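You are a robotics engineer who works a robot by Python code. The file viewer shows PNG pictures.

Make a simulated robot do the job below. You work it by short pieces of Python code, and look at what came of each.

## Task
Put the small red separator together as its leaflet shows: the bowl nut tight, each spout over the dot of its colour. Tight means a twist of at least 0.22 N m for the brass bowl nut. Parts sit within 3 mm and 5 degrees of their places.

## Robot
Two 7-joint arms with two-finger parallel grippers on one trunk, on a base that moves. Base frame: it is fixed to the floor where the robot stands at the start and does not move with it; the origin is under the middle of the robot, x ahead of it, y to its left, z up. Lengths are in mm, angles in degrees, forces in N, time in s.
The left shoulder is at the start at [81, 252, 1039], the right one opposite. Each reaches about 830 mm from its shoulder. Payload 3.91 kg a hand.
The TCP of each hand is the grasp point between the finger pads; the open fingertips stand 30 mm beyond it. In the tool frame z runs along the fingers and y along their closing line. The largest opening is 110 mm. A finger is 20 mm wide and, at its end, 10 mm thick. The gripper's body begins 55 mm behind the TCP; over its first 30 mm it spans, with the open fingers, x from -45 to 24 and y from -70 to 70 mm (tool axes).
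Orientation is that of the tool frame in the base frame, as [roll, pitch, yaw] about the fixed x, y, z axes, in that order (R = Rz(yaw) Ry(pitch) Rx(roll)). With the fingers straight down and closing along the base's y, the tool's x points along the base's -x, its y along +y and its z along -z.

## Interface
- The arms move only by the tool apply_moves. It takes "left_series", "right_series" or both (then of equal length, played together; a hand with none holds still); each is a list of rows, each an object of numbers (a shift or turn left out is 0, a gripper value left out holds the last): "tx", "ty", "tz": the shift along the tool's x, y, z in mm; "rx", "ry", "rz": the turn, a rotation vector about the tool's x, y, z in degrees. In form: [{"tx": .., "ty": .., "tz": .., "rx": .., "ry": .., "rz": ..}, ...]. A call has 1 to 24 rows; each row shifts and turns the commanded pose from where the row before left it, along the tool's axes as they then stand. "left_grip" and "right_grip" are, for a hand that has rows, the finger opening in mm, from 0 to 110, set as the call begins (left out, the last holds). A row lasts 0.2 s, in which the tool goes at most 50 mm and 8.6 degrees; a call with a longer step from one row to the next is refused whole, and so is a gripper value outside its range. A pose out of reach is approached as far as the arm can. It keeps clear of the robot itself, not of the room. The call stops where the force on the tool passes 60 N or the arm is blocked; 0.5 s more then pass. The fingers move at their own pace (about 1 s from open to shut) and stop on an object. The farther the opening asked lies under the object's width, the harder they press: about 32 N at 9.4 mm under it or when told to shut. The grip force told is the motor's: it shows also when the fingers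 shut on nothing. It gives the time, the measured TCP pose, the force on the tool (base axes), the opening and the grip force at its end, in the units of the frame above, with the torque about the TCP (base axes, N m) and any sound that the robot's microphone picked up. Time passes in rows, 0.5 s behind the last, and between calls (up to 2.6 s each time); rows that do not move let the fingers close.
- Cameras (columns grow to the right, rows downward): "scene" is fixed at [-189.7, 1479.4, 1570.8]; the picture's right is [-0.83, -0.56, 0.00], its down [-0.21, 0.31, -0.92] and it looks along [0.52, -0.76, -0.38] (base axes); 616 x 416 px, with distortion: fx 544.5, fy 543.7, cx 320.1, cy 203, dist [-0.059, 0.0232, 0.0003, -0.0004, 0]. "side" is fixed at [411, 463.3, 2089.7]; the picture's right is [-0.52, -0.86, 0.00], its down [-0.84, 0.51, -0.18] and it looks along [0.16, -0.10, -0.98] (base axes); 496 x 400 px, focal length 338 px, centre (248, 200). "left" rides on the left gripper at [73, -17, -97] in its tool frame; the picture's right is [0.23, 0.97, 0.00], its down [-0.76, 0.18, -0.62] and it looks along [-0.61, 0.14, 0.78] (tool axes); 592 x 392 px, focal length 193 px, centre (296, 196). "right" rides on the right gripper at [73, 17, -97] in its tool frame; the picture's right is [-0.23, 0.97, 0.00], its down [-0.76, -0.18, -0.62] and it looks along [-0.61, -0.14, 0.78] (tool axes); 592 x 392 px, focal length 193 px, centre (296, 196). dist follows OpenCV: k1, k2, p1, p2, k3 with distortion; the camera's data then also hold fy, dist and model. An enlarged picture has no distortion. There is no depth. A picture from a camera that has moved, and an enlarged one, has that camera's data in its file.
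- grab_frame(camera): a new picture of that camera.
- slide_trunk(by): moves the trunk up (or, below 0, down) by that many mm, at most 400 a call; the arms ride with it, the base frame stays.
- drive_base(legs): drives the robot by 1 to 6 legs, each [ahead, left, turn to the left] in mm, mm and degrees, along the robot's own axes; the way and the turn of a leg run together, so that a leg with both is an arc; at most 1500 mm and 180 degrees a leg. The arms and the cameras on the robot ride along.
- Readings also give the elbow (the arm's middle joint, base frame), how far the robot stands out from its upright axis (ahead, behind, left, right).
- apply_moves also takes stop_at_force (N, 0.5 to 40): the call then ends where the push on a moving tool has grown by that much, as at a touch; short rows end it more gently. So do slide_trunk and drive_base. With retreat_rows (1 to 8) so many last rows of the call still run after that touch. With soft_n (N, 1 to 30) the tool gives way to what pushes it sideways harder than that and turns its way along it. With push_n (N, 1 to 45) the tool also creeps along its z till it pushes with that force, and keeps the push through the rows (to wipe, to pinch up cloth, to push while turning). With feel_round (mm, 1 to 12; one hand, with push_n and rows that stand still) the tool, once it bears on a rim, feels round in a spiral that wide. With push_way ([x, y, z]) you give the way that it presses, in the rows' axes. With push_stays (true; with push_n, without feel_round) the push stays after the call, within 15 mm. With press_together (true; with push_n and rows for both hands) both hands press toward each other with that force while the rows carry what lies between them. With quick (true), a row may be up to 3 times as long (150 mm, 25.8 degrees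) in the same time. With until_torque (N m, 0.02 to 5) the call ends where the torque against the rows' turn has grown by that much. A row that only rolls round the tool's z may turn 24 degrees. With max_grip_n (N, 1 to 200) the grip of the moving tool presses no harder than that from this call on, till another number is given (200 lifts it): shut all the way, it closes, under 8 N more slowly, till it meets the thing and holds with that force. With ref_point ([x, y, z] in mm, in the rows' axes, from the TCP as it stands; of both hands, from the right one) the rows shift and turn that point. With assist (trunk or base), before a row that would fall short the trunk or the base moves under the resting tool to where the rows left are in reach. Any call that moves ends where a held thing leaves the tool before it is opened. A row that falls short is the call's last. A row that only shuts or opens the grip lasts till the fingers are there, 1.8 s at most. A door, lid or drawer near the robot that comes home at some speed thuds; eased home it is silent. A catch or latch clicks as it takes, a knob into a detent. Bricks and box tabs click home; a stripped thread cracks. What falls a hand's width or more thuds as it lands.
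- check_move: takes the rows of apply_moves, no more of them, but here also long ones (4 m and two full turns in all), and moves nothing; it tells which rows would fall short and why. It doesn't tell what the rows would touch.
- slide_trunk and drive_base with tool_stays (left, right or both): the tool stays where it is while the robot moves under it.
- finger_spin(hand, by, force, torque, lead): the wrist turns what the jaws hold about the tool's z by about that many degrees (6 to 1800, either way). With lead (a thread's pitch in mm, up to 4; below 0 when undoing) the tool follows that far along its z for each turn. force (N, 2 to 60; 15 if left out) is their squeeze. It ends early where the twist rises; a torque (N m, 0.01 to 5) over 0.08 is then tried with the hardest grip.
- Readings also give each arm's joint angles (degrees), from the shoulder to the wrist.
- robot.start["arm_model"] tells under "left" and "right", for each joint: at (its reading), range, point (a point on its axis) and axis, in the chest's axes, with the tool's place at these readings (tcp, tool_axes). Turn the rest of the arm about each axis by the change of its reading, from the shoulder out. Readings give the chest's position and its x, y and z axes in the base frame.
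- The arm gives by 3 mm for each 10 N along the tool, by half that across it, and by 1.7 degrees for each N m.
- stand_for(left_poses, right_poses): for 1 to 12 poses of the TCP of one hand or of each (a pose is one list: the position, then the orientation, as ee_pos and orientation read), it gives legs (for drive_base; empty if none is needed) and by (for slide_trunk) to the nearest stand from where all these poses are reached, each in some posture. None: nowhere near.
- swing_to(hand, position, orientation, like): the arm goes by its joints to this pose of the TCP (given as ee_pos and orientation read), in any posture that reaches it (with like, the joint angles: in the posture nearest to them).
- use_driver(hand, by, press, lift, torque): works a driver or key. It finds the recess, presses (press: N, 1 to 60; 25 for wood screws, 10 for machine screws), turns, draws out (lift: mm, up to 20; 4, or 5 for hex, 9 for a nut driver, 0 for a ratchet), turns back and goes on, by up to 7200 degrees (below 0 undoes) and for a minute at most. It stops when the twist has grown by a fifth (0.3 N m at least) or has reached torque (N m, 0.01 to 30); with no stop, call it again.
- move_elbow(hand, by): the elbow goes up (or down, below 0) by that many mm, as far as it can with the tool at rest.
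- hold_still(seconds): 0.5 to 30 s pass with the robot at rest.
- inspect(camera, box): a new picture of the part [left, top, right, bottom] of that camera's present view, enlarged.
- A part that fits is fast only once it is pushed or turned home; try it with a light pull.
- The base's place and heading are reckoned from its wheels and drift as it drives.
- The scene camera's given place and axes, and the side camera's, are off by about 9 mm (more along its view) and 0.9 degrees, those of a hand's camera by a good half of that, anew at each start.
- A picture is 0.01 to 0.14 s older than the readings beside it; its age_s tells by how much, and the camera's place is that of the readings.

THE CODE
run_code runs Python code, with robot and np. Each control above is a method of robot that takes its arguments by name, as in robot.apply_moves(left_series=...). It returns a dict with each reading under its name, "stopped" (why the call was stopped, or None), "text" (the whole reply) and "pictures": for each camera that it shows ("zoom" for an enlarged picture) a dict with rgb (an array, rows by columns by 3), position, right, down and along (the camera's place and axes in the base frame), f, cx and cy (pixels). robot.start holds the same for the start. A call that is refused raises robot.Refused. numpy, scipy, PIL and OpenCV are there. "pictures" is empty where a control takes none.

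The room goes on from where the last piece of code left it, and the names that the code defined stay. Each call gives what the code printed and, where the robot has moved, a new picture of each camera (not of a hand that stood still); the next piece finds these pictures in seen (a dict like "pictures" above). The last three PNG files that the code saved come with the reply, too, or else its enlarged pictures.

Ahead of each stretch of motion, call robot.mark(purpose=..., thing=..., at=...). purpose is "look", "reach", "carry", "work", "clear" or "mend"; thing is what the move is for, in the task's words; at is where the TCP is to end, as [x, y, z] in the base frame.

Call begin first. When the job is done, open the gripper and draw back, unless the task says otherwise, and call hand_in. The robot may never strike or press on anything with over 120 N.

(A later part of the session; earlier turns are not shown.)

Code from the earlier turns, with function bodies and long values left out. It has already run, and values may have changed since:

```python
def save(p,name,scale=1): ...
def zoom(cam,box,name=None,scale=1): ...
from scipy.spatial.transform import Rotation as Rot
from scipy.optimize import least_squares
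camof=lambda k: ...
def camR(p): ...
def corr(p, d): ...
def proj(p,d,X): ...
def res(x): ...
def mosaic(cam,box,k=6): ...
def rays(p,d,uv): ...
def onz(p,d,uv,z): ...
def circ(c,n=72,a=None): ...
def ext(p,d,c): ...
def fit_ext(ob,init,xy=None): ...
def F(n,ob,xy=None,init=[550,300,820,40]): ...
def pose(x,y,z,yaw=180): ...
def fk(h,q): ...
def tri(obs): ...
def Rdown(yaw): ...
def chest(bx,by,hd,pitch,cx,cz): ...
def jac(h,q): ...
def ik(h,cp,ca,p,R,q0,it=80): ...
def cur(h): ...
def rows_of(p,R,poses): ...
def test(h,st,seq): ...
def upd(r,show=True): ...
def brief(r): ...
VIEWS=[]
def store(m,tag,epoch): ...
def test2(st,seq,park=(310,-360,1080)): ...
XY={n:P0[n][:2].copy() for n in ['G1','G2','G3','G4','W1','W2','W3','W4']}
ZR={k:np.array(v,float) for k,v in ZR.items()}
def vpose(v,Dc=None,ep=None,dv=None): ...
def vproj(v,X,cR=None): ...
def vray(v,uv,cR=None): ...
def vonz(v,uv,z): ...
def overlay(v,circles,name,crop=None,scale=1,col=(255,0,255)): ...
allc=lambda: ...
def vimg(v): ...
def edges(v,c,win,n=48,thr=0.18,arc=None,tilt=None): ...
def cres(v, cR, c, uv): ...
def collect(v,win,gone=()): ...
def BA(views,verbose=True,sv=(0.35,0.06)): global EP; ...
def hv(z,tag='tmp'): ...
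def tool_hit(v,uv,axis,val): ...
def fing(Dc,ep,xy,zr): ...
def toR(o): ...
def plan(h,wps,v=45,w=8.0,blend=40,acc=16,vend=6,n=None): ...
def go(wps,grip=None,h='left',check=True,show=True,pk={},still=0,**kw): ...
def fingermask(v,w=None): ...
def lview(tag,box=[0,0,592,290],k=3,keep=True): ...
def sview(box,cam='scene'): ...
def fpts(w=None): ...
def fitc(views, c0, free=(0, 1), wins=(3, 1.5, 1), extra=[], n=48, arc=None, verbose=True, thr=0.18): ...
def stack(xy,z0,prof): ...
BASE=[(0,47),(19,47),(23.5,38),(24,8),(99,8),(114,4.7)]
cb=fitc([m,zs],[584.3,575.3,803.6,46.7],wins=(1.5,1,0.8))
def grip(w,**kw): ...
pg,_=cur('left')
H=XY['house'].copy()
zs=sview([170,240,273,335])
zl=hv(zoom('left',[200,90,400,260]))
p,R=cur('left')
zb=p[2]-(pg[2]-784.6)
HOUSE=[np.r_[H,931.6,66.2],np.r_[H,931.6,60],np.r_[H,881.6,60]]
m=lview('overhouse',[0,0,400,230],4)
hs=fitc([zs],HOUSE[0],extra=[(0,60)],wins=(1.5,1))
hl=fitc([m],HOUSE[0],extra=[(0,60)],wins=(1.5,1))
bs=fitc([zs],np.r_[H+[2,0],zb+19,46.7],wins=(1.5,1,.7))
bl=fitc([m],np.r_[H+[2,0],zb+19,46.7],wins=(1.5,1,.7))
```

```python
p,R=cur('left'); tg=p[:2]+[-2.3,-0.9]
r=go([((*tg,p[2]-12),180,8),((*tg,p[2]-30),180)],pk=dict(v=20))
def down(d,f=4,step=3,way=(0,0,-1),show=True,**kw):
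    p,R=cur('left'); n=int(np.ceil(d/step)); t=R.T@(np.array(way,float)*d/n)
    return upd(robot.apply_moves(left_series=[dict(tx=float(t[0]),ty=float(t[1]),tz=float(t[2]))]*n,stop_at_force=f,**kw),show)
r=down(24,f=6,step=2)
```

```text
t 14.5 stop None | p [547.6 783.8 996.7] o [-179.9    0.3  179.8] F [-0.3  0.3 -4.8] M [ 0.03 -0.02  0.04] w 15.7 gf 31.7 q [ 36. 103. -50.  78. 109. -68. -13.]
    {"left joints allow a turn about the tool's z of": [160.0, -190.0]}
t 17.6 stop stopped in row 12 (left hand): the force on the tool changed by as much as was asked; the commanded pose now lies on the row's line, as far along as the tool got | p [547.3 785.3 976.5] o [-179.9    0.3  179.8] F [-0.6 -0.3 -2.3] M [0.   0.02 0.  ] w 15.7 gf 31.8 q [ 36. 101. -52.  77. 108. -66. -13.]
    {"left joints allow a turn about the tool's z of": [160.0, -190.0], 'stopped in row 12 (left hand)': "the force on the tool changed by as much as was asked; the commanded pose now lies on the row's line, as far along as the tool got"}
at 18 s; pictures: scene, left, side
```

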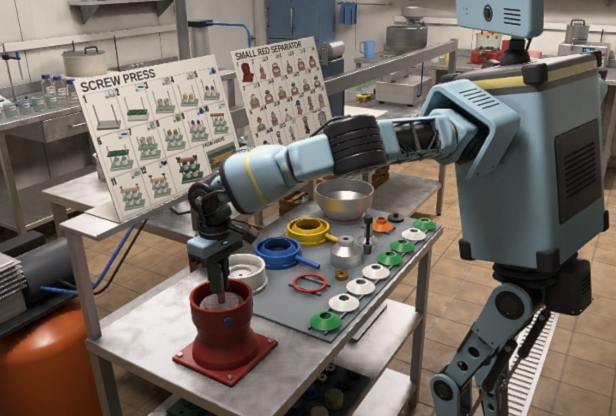

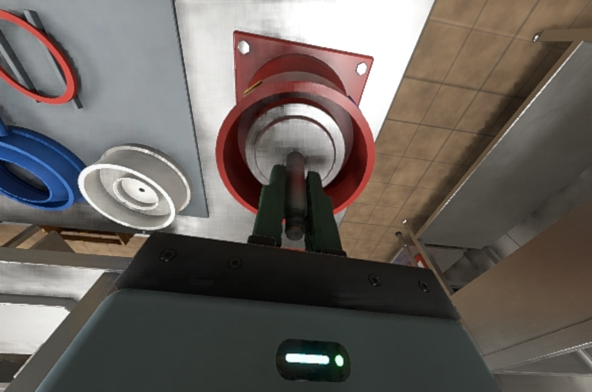

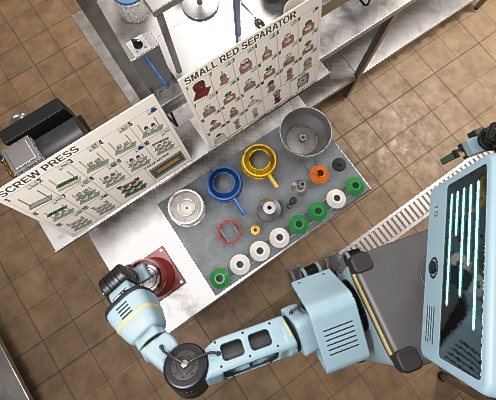

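```python
V={ (v['cam'],v['tag']):v for v in VIEWS}
vs=[V['left','drv'],V['side','start'],V['left','up']]
boss=fitc(vs,np.r_[H,888,16],free=(0,1,2,3),wins=(2,1.2,.8))
flo=fitc([V['left','drv'],V['side','start'],V['scene','start']],np.r_[H,881.6,60],free=(2,),wins=(2,1.2,.8),thr=0.1)
def vtri(obs):
    A=np.zeros((3,3)); b=np.zeros(3)
    for v,uv in obs:
        c,w=vray(v,uv); w=w[0]/np.linalg.norm(w[0]); Q=np.eye(3)-np.outer(w,w); A+=Q; b+=Q@c
    return np.linalg.solve(A,b)
print('peg top',vtri([(V['left','drv'],(1672,463)),(V['side','start'],(219,1099)),(V['scene','start'],(368,825))]))
zs=sview([170,255,273,325]); zl=hv(zoom('left',[200,70,400,240]))
bb=fitc([zs,zl],np.r_[H,907.5,46.7],free=(0,1,2),wins=(2,1,.7))
overlay(zs,stack(H,888,BASE)+HOUSE[:2],'a.png',scale=2); overlay(zl,stack(H,888,BASE)+HOUSE[:2],'b.png',scale=2)
overlay(V['left','drv'],[boss,flo],'c.png',crop=(1540,320,1870,620),scale=3)
```

```text
circle [547.   785.91 886.68  15.8 ] n 143 inl 0.95 med 0.31
circle [546.84 785.88 881.66  60.  ] n 83 inl 0.78 med 0.26
peg top [546.6  785.87 899.16]
circle [546.79 784.98 907.1   46.7 ] n 61 inl 0.85 med 0.28
at 18 s; pictures: a.png, b.png, c.png
```

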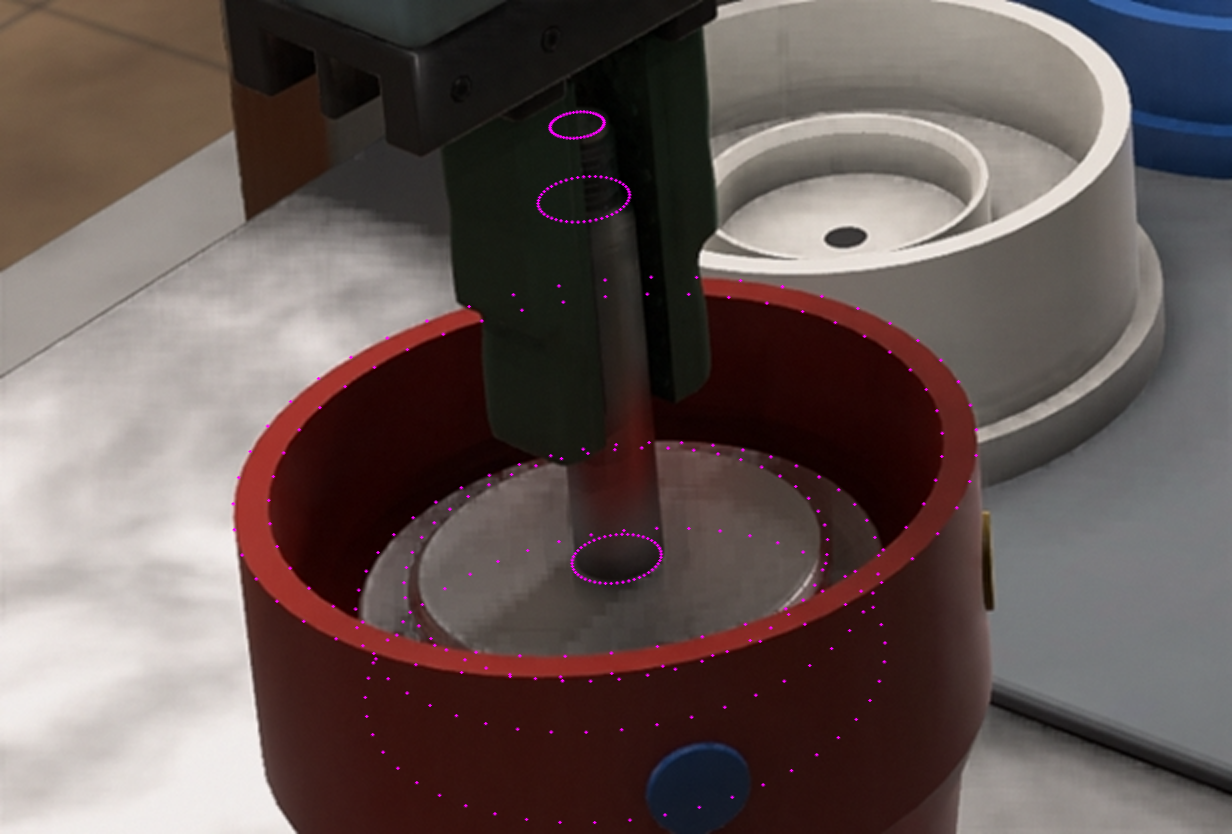

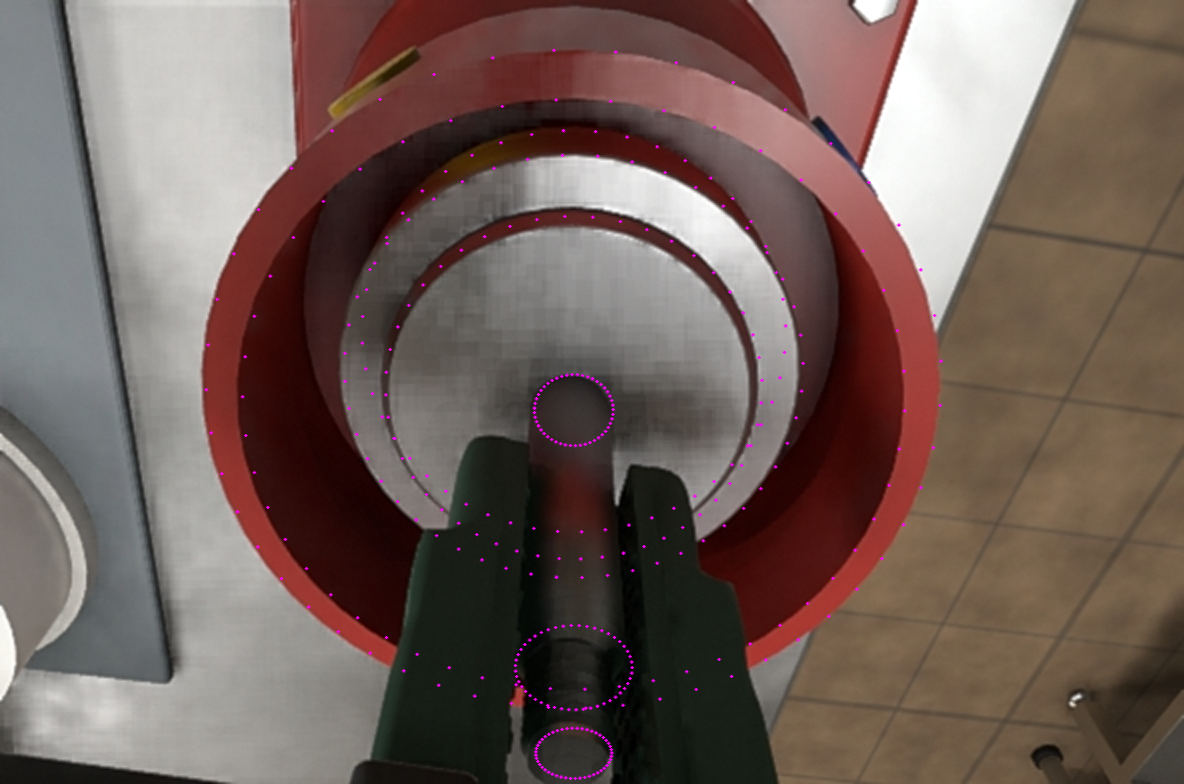

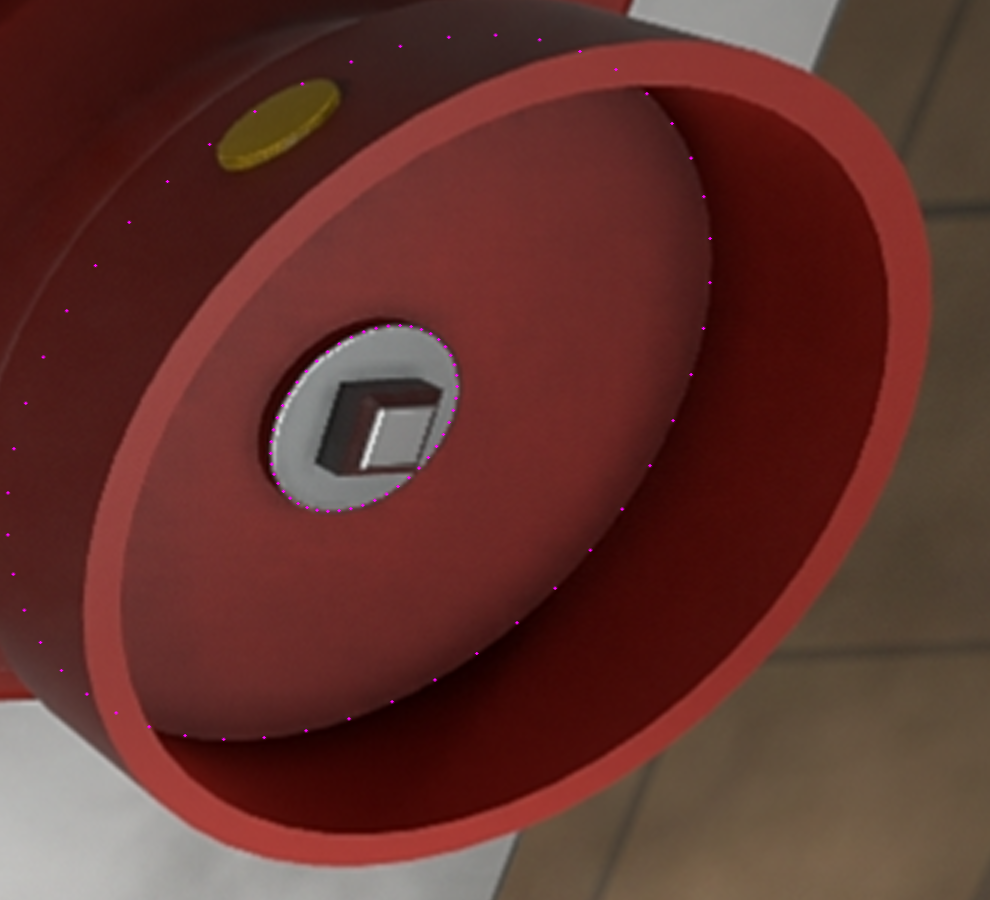

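```python
robot.mark(purpose='work',thing='bowl base with spindle',at=[H[0],H[1],975])
r=down(4,f=10,step=1)
p,R=cur('left')
robot.mark(purpose='clear',thing='bowl base with spindle',at=[H[0],H[1],1045])
r=grip(40)
RG=XY['ring']
robot.mark(purpose='reach',thing='red sealing ring',at=[RG[0],RG[1],823])
r=go([((p[0]-2,p[1],1050),180,25),((548,660,1040),180,70),((RG[0],RG[1],930),183,60),((RG[0],RG[1],865),183)],grip=104)
def check_part(name,k,extra=[],views=None,wins=(4,2,1),arc=None):
    c=fitc(views,np.r_[XY[name],ZR[k]],extra=extra,wins=wins,arc=arc); print(name,'shift',c[:2]-XY[name]); return c
m=lview('overring',[60,0,592,260],3); m['gone']=('base',)
c=check_part('ring','ring_o',[(0,38.9)],[m])
overlay(m,allc(),'a.png')
zs=sview([170,245,273,315]); overlay(zs,stack(H,886.7,BASE)+HOUSE[:2],'b.png',scale=2)
```

```text
t 18.6 stop None | p [547.4 785.3 976.5] o [-179.9    0.2  179.8] F [ 0.2 -0.7  5.4] M [ 0.04 -0.07  0.03] w 15.6 gf 31.6 q [ 36. 101. -51.  76. 108. -66. -13.]
    {"left joints allow a turn about the tool's z of": [160.0, -210.0]}
t 20.1 stop None | p [547.6 785.7 976.8] o [-179.9    0.2  179.8] F [ 0.7 -0.2  0.2] M [-0.01  0.03  0.03] w 39.6 gf 0.1 q [ 36. 101. -51.  77. 108. -66. -13.]
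    {'left_mean force': [-0.08, -0.29, -1.39], 'right_mean force': [0.45, 0.14, -0.08], "left joints allow a turn about the tool's z of": [160.0, -190.0]}
t 23.2 stop None | p [547.5 458.8 859.9] o [-180.    -0.1 -177.1] F [0.1 0.5 0.2] M [ 0.01 -0.02  0.  ] w 103.7 gf 0.1 q [ 28.  70. -38. 114.  64. -79.  50.]
    {"left joints allow a turn about the tool's z of": [220.0, -150.0]}
circle [550.98 461.84 798.04  46.13] n 95 inl 0.87 med 0.60
ring shift [0.21 1.11]
at 23 s; pictures: scene, left, side, a.png, b.png
```

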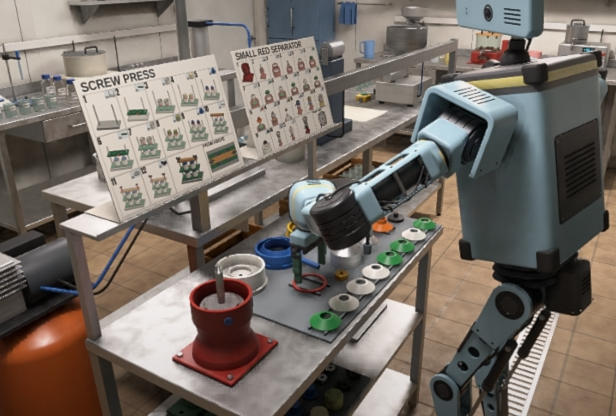

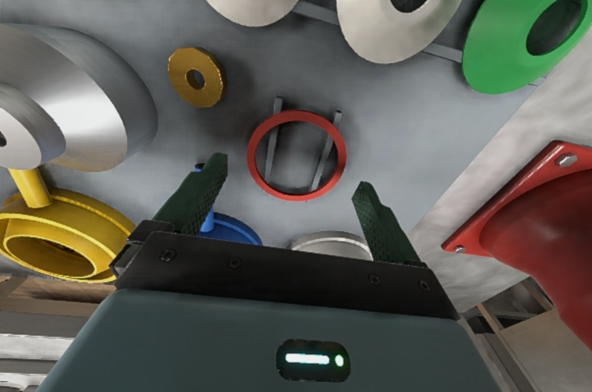

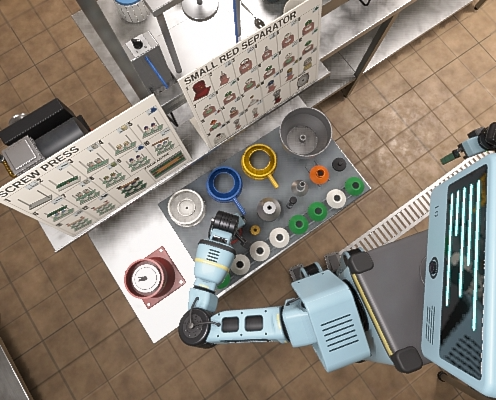

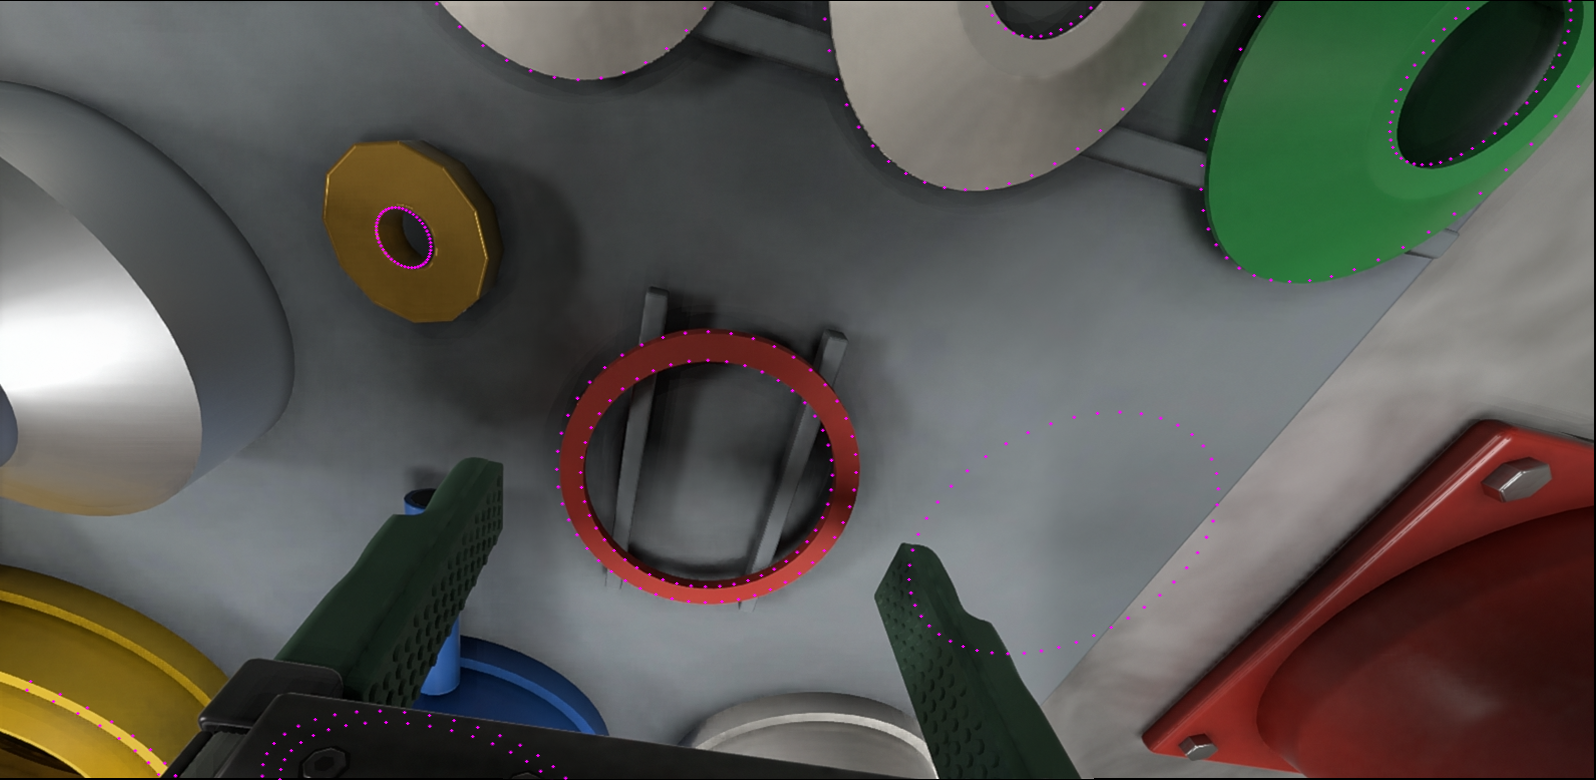

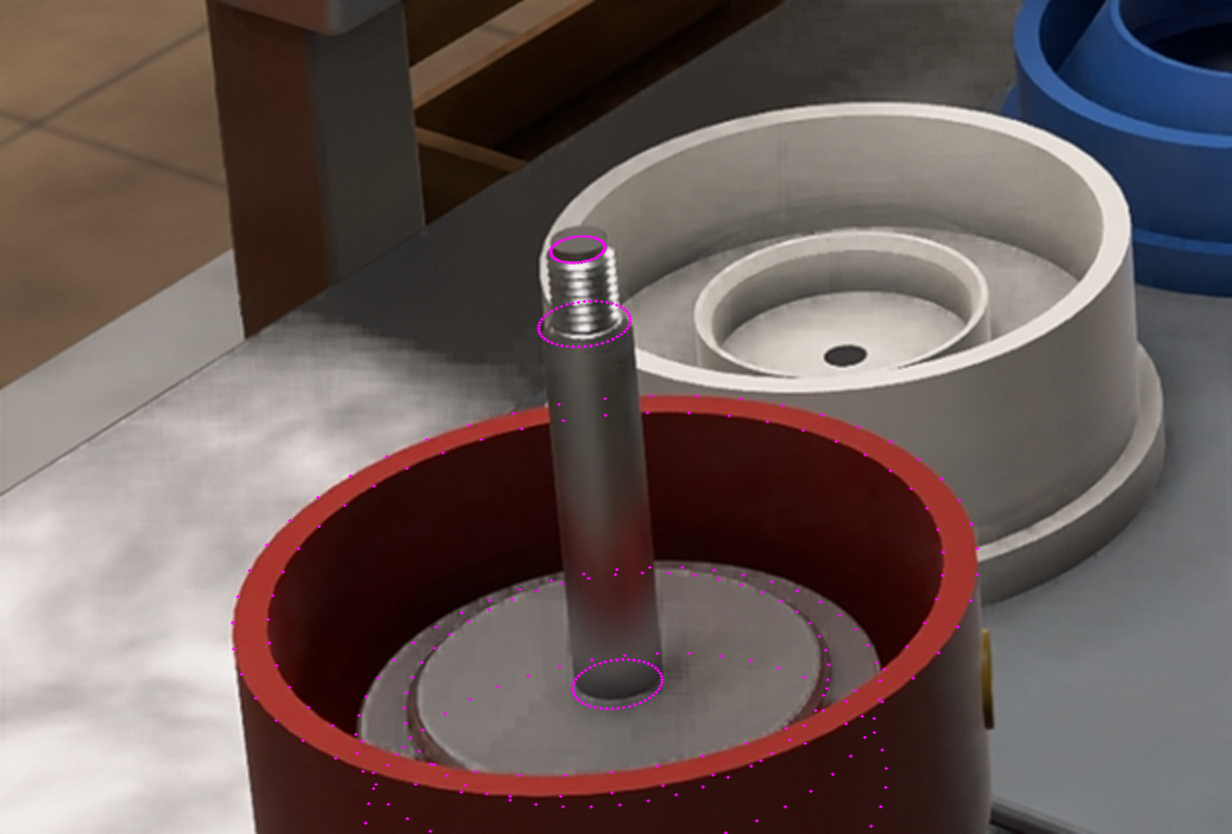

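```python
CMD=[np.array([548.8,459.4,860.7]),Rdown(183.0)]
def cmdpose(h): return (CMD[0].copy(),CMD[1].copy()) if h=='left' else cur(h)
def plan(h,wps,v=45,w=8.0,blend=40,acc=16,vend=6,n=None):
    p0,R0=cmdpose(h); P=[p0]; Rs=[R0]
    for wp in wps: P.append(np.array(wp[0],float)); Rs.append(toR(wp[1]) if len(wp)>1 and wp[1] is not None else Rs[-1])
    rv=[np.zeros(3)]
    for i in range(1,len(Rs)): rv.append(rv[-1]+Rot.from_matrix(Rs[i]@Rs[i-1].T).as_rotvec(degrees=True))
    K=np.c_[np.array(P),np.array(rv)]
    pts=[K[0]]
    for i in range(1,len(K)-1):
        b=wps[i-1][2] if len(wps[i-1])>2 else blend
        l1=np.linalg.norm(K[i,:3]-K[i-1,:3])+1e-6; l2=np.linalg.norm(K[i+1,:3]-K[i,:3])+1e-6
        a=K[i]+(K[i-1]-K[i])*min(b/l1,.5); c=K[i]+(K[i+1]-K[i])*min(b/l2,.5)
        for t in np.linspace(0,1,12): pts.append((1-t)**2*a+2*t*(1-t)*K[i]+t*t*c)
    pts.append(K[-1]); pts=np.array(pts); d=np.diff(pts,axis=0)
    s=np.r_[0,np.cumsum(np.maximum(np.linalg.norm(d[:,:3],axis=1),np.linalg.norm(d[:,3:],axis=1)*v/w)+1e-9)]
    L=s[-1]
    def prof(m): 
        i=np.arange(m); return np.minimum(np.minimum(v,min(acc*.75,v)+acc*i),min(vend,v)+acc*(m-1-i))
    m=1
    while prof(m).sum()<L: m+=1
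    if n: m=max(m,n)
    ss=np.cumsum(prof(m)); ss=ss*L/ss[-1]
    Q=np.stack([np.interp(ss,s,pts[:,j]) for j in range(6)],1)
    out=[(q[:3],Rot.from_rotvec(q[3:],degrees=True).as_matrix()@R0) for q in Q]
    E=Rot.from_matrix(Rs[-1]@out[-1][1].T).as_rotvec()
    return [(p,Rot.from_rotvec(E*(ss[i]/L)).as_matrix()@R) for i,(p,R) in enumerate(out)]
def brief(r):
    g=lambda k: np.array(r.get(k,[np.nan]))
    p,R=cur('left')
    print('t',r.get('t'),'| p',g('left_ee_pos'),'o',g('left_orientation'),'err',p-CMD[0],Rot.from_matrix(R@CMD[1].T).as_rotvec(degrees=True),'F',g('left_wrist_force'),'M',g('left_moment'),'w',r.get('left_grip_width'),'gf',r.get('left_grip_force'),'q',np.round(g('left_joint angles')))
    ex={k:v for k,v in r.items() if k not in robot.start and 'joints allow' not in k and not k.startswith('right')}
    if ex or r.get('stopped'): print('   ',ex if ex else r['stopped'])
def play(ps,grip=None,show=True,**kw):
    rows=rows_of(*cmdpose('left'),ps)
    for i in range(0,len(rows),24):
        a=dict(left_series=rows[i:i+24])
        if grip is not None and i==0: a['left_grip']=grip
        st=cmdpose('left'); r=upd(robot.apply_moves(**a,**kw),False); seg=ps[i:i+24]
        if r['stopped']:
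            p,_=cur('left'); best=None; prev=st
            for q in seg:
                d=q[0]-prev[0]; t=np.clip((p-prev[0])@d/(d@d+1e-9),0,1); e=np.linalg.norm(prev[0]+t*d-p)
                if best is None or e<best[0]: best=(e,prev[0]+t*d,q[1])
                prev=q
            CMD[:]=[best[1],best[2]]
        else: CMD[:]=[seg[-1][0].copy(),seg[-1][1].copy()]
        if show: brief(r)
        if r['stopped']: break
    return r
def go(wps,grip=None,check=True,show=True,pk={},still=0,**kw):
    ps=plan('left',wps,**pk); ps=ps+[ps[-1]]*still
    if check:
        pc=ps if len(ps)<=24 else [ps[int(round(i))] for i in np.linspace(0,len(ps)-1,24)]
        c=robot.check_move(left_series=rows_of(*cmdpose('left'),pc))
        if 'every row is in reach' not in c['text']: print('CHECK:',c['text']); raise RuntimeError('not in reach')
    return play(ps,grip,show,**kw)
def down(d,f=4,step=3,lat=(0,0),**kw):
    p,R=cmdpose('left'); n=int(np.ceil(abs(d)/step))
    return play([(p+np.r_[np.array(lat)*min(1,(i+1)/max(1,min(3,n))),-d*(i+1)/n],R) for i in range(n)],stop_at_force=f,**kw)
def grip(w,**kw): return play([cmdpose('left')],grip=w,**kw)
r=go([((RG[0]+0.5,RG[1]+0.6,845),183,8),((RG[0]+0.5,RG[1]+0.6,822.5),183)],pk=dict(v=15))
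zs=sview([255,245,358,315]); zl=hv(zoom('left',[190,90,410,260]))
overlay(zs,[np.r_[RG,798,46.2],np.r_[RG,793.2,46.2],fpts()],'a.png',scale=2); overlay(zl,[np.r_[RG,798,46.2],fpts()],'b.png',scale=2)
```

```text
t 24.4 | p [550.9 460.3 823.4] o [-179.9   -0.1 -177.1] err [-0.37 -1.03  0.9 ] [-0.11  0.09 -0.1 ] F [-0.4  1.  -0.2] M [-0.02  0.02  0.02] w 103.7 gf 0.1 q [ 27.  67. -39. 109.  60. -76.  48.]
at 24 s; pictures: scene, left, side, a.png, b.png
```

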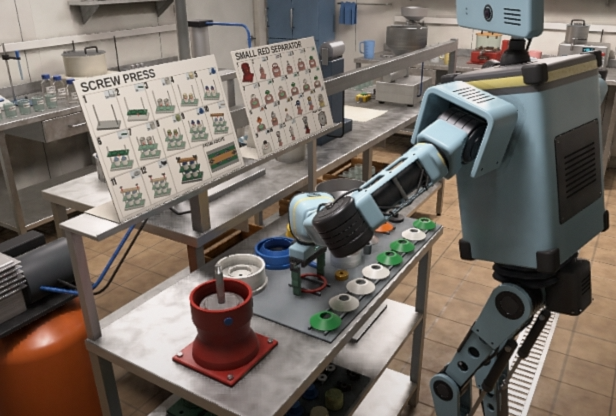

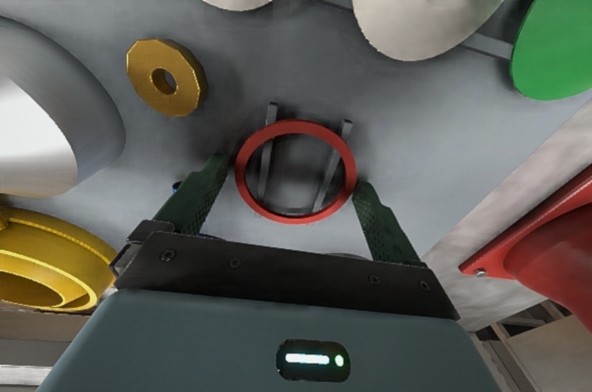

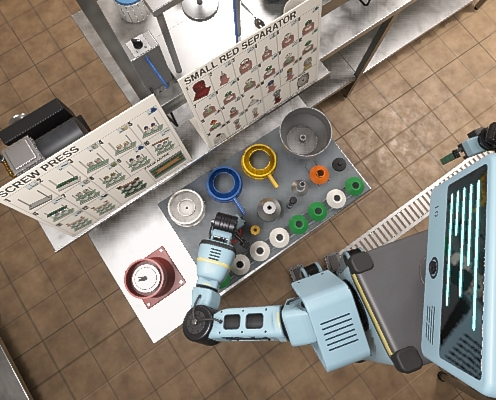

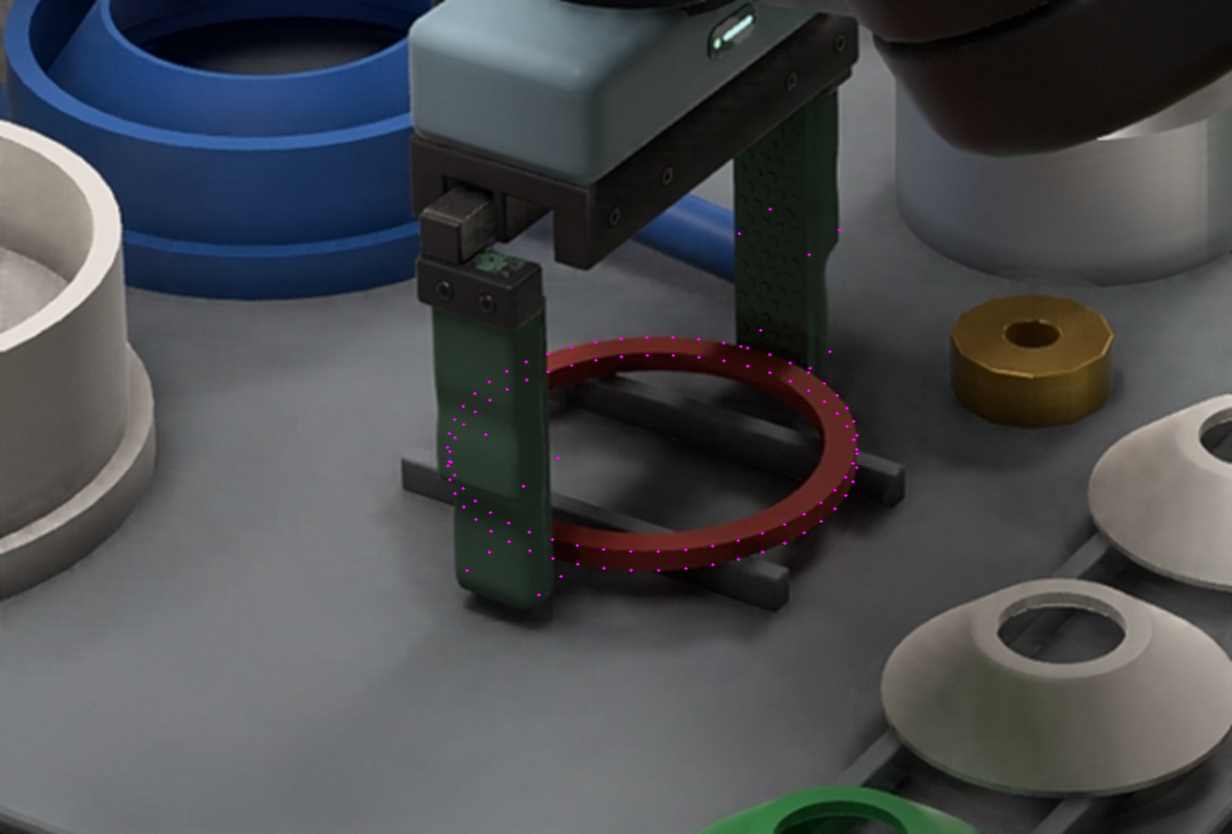

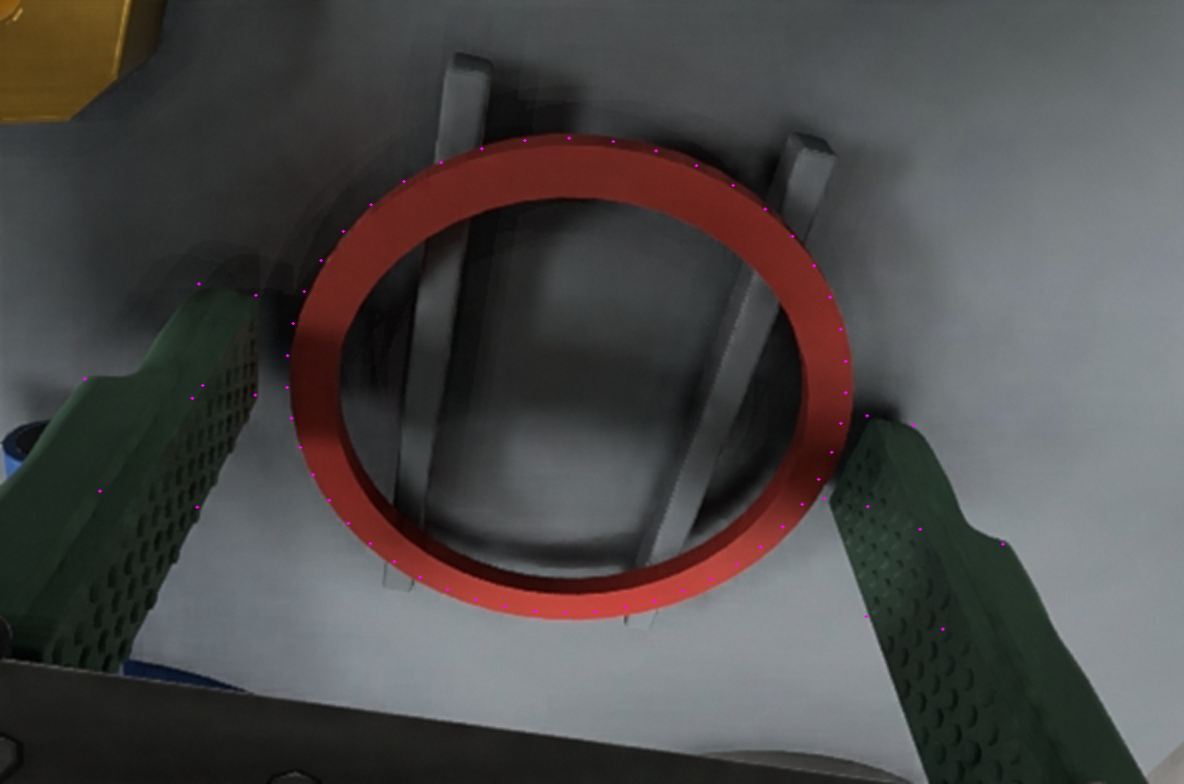

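```python
r=grip(0,max_grip_n=15)
pg,_=cur('left')
robot.mark(purpose='carry',thing='red sealing ring',at=[H[0],H[1],950])
r=go([((RG[0],RG[1]+10,930),183,60),((548,670,1055),183,70),((H[0],H[1],1055),183,25),((H[0],H[1],975),183)])
p,R=cur('left'); zr=798+p[2]-pg[2]
def housefit(v,wins=(2.5,1.5,1),z=931.6):
    return fitc([v],np.r_[H,z,66.2],extra=[(0,60)],wins=wins)
def lz(box=[170,40,430,260]):
    m=lview('tmp',box,4,keep=False); return m
zs=sview([170,245,273,315]); m=lz()
hl=housefit(m); 
rl=fitc([m],np.r_[H,zr,46.15],extra=[(0,38.9)],free=(0,1,2),wins=(3,1.5,1))
rs=fitc([zs],np.r_[H,zr,46.15],extra=[(0,38.9)],wins=(3,1.5,1))
overlay(zs,[np.r_[H,zr,46.2],np.r_[H,zr,38.9]]+HOUSE[:2],'a.png',scale=2); overlay(m,[np.r_[H,zr,46.2],np.r_[H,zr,38.9]]+HOUSE[:2]+stack(H,887.8,BASE),'b.png')
```

```text
t 25.6 | p [550.7 460.3 823.3] o [-180.    -0.1 -177.1] err [-0.57 -1.03  0.8 ] [-0.01  0.1  -0.1 ] F [-0.2  0.3 -0.4] M [-0.02  0.02  0.02] w 91.3 gf 15.7 q [ 27.  67. -39. 109.  60. -76.  48.]
    {'left_mean force': [-0.07, -0.01, -0.01]}
t 28.9 | p [546.6 785.5 975.4] o [-180.    -0.1 -177.1] err [-0.24 -0.38  0.4 ] [-0.01  0.1  -0.1 ] F [-0.4 -0.2  0.1] M [0.   0.03 0.01] w 91.3 gf 15.8 q [ 35. 101. -50.  76. 108. -66. -10.]
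circle [548.46 785.22 931.6   66.2 ] n 64 inl 0.69 med 0.64
circle [548.06 786.23 952.06  46.15] n 77 inl 0.70 med 0.38
circle [548.98 784.57 950.1   46.15] n 65 inl 0.85 med 0.42
at 29 s; pictures: scene, left, side, a.png, b.png
```

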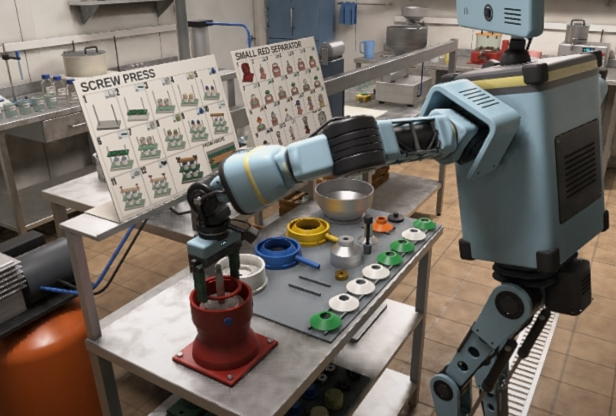

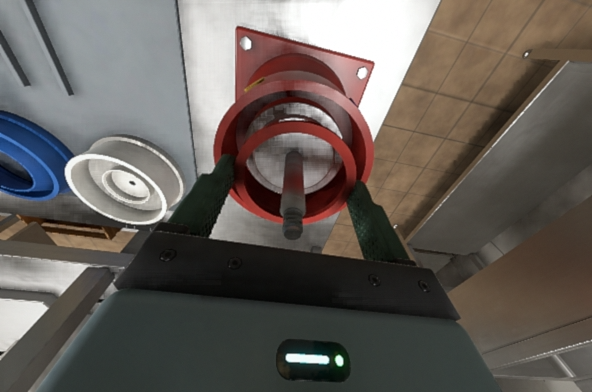

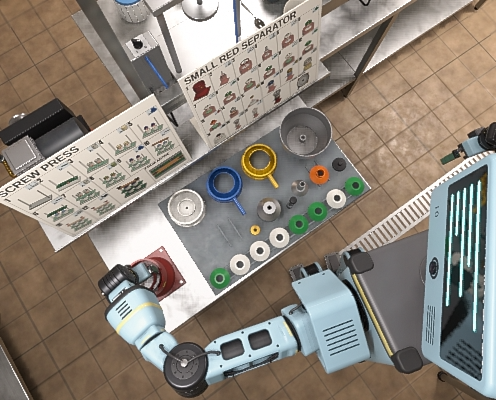

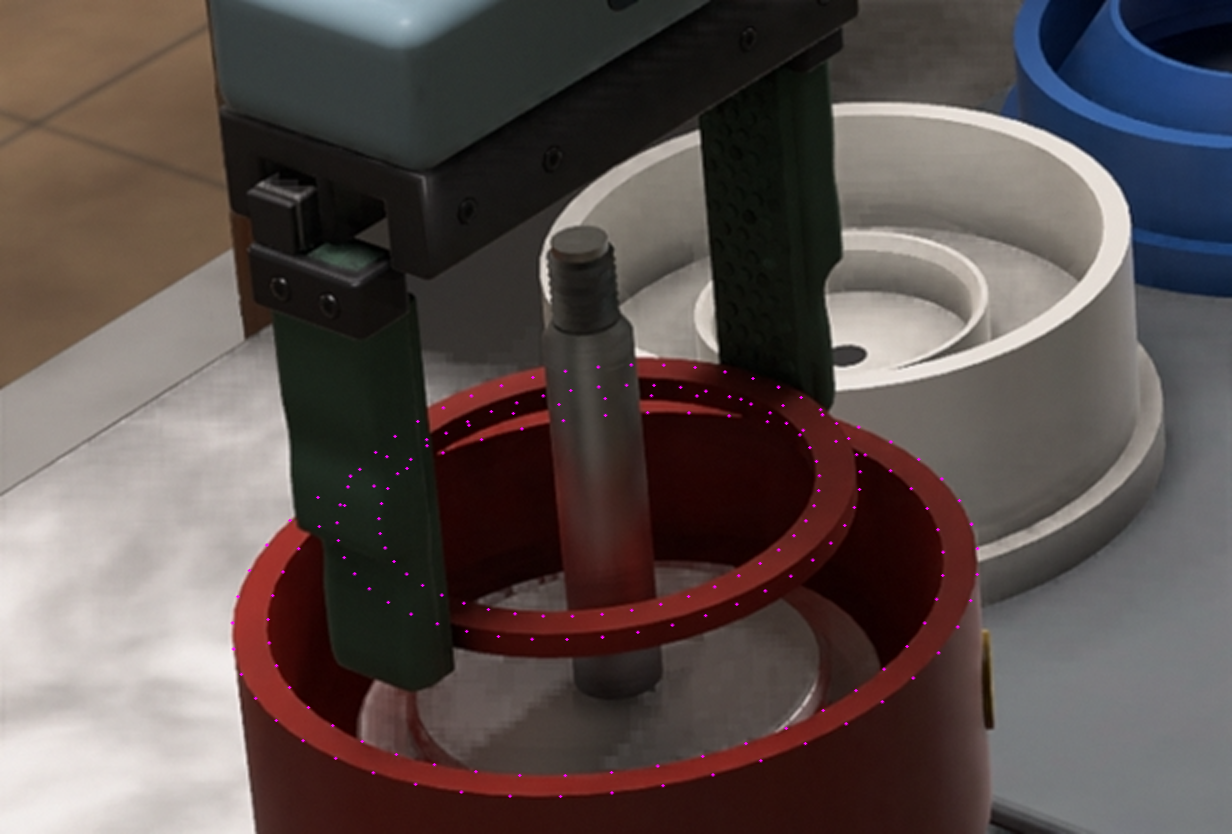

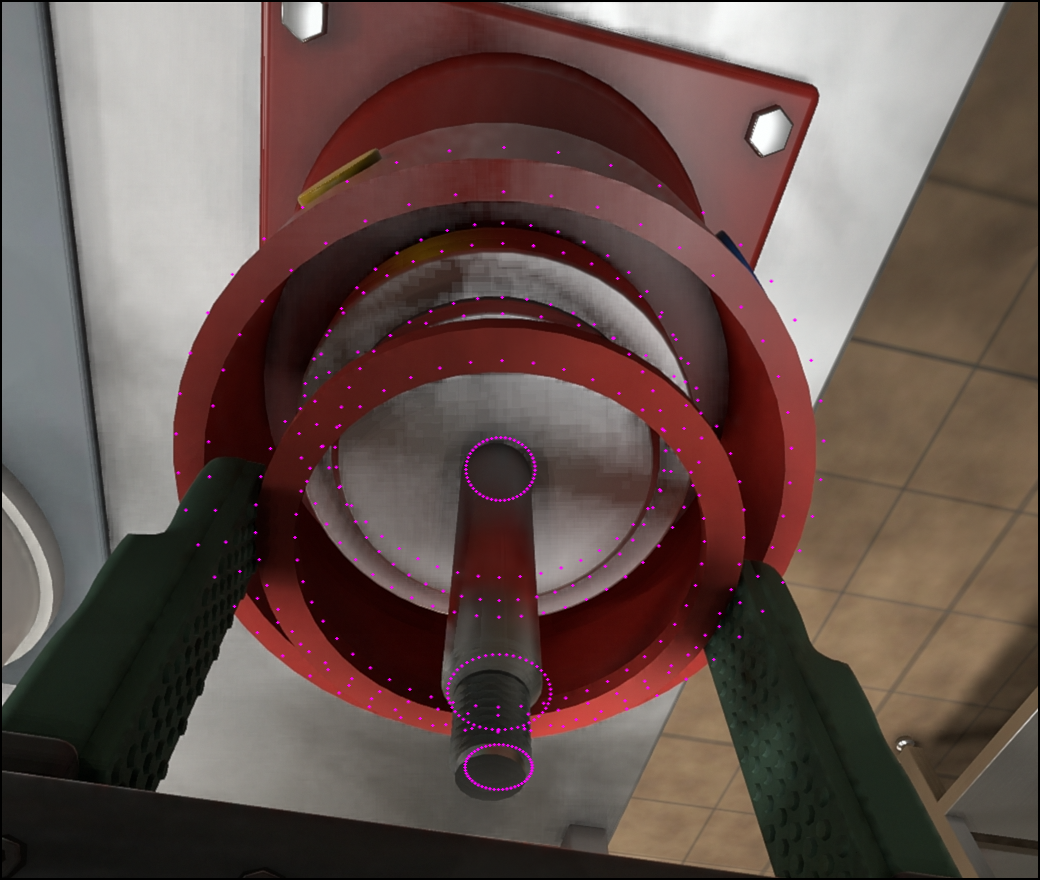

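```python
def register(v,circles,wins=(3,1.5,1),verbose=True,n=64):
    # shift the hand view so that known circles fit
    v['dv']=np.zeros(6)
    for win in wins:
        E=[(c[0],edges(v,c[0],win,n=n,arc=c[1] if len(c)>1 else None)) for c in circles]; E=[e for e in E if len(e[1])>4]
        def rs(x):
            cR=vpose(v,dv=x); e=np.concatenate([cres(v,cR,c,e) for c,e in E])/0.7
            return np.r_[np.sign(e)*np.sqrt(np.log1p(e*e)),x/np.array([2,2,2,.12,.12,.12])]
        s=least_squares(rs,v['dv']); v['dv']=s.x
    if verbose: print('reg',s.x,'n',len(s.fun)-6,'inl %.2f'%np.mean(np.abs(s.fun[:-6])<1))
    return s.x
RIM=[(np.r_[H,931.6,66.2],),(np.r_[H,931.6,60.0],)]
register(m,RIM)
rl=fitc([m],np.r_[H,zr+1,46.15],extra=[(0,38.9)],free=(0,1,2),wins=(3,1.5,1),n=64)
rb=fitc([m,zs],rl,extra=[(0,38.9)],free=(0,1,2),wins=(1.5,1),n=64)
print('offset',rl[:2]-H,rb[:2]-H)
st=fitc([m,zs],np.r_[H,1002.5,4.9],free=(0,1,2,3),wins=(1.2,.7))
overlay(m,[rb,np.r_[rb[:3],38.9]]+HOUSE[:2]+stack(H,887.8,BASE[:4])+[st],'b.png',scale=1.4)
```

```text
reg [-1.61  0.64  0.16 -0.02  0.03  0.  ] n 89 inl 0.75
circle [546.38 786.84 952.27  46.15] n 108 inl 0.74 med 0.43
circle [546.46 786.89 952.17  46.15] n 197 inl 0.81 med 0.47
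offset [-0.46  0.96] [-0.38  1.  ]
circle [ 546.78  785.75 1002.76    4.94] n 85 inl 0.95 med 0.19
at 29 s; pictures: b.png
```

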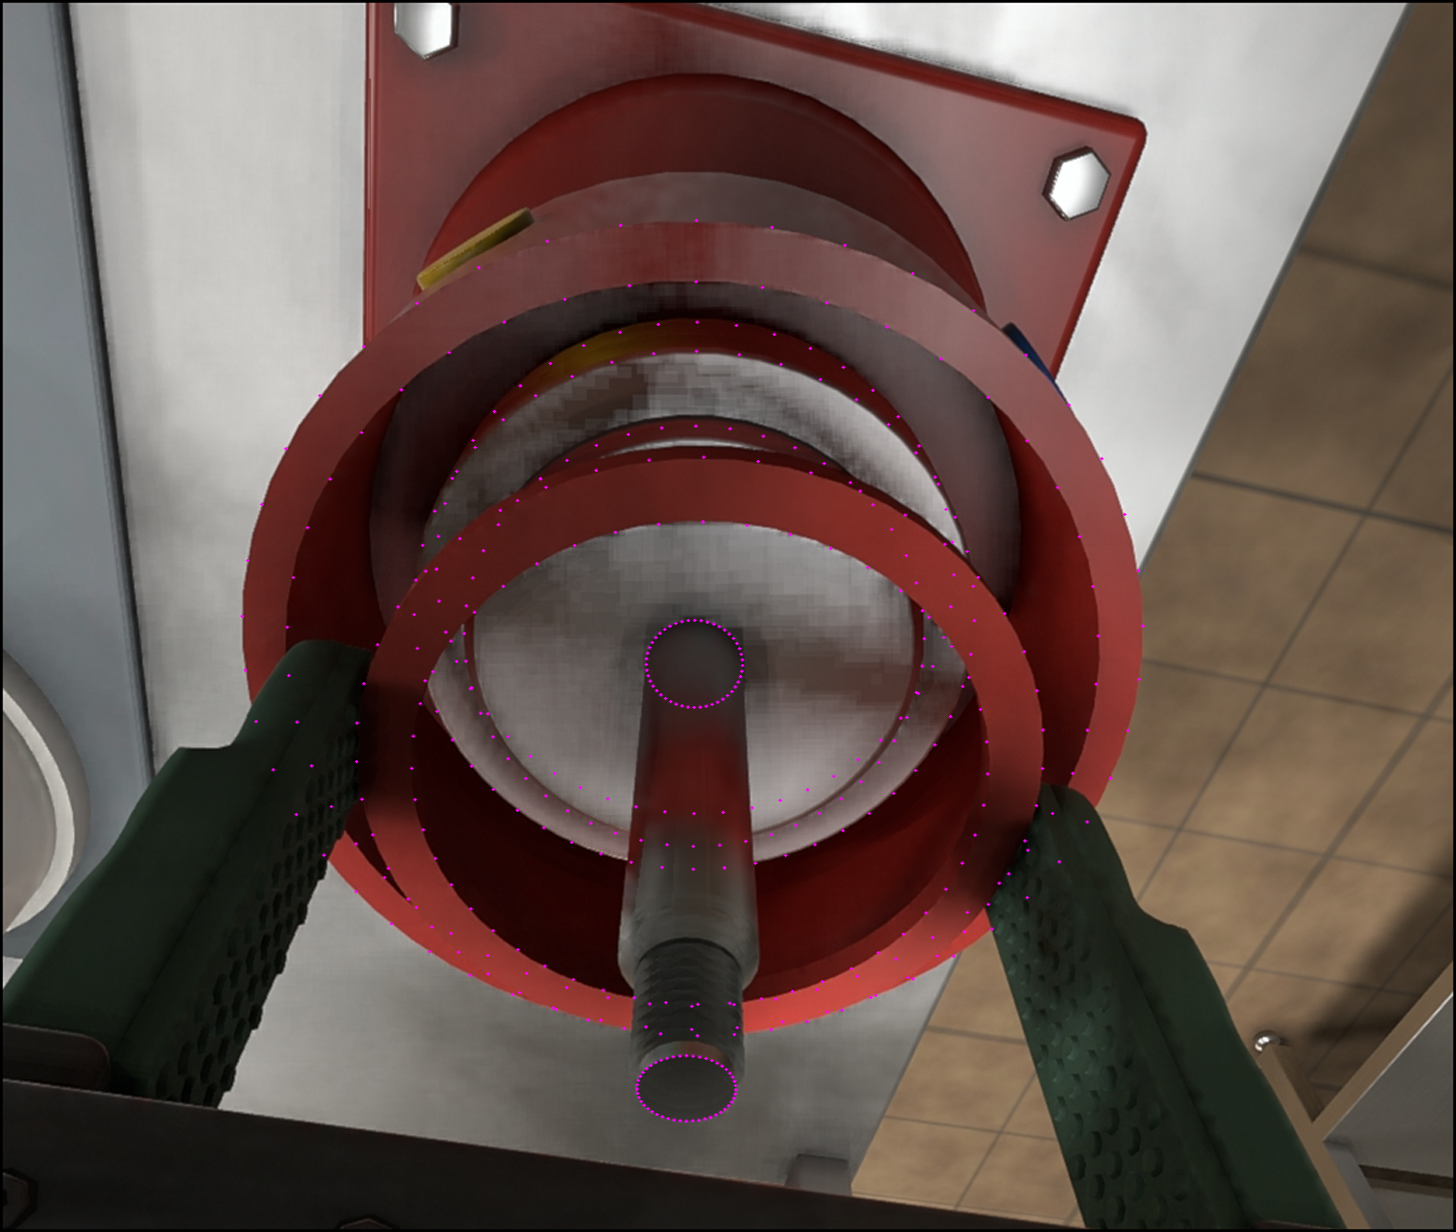

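```python
r=down(26,f=3,step=5,lat=(0.4,-1.0))
zs=sview([170,245,273,315]); m=lz(); register(m,RIM+[(np.r_[H,1002.8,4.94],)])
p,R=cur('left')
rl=fitc([m],np.r_[H,952.2+p[2]-975.4,46.15],extra=[(0,38.9)],free=(0,1,2),wins=(2,1.2,.8),n=64)
print('offset',rl[:2]-H)
overlay(zs,[rl,np.r_[rl[:3],38.9]],'a.png',scale=2); overlay(m,[rl,np.r_[rl[:3],38.9]]+HOUSE[:2],'b.png')
```

```text
t 31.0 | p [545.9 785.  950.8] o [-180.    -0.1 -177.1] err [-1.34  0.12 -0.  ] [-0.01  0.1  -0.1 ] F [ 0.2 -0.7 -0.1] M [0.01 0.01 0.01] w 91.3 gf 15.7 q [ 34.  99. -52.  75. 108. -64. -10.]
    {'stopped in row 6 (left hand)': "the force on the tool changed by as much as was asked; the commanded pose now lies on the row's line, as far along as the tool got"}
reg [-1.29 -0.35 -0.34 -0.02  0.02  0.  ] n 89 inl 0.87
circle [545.77 785.38 927.1   46.15] n 105 inl 0.76 med 0.41
offset [-1.07 -0.51]
at 31 s; pictures: scene, left, side, a.png, b.png
```

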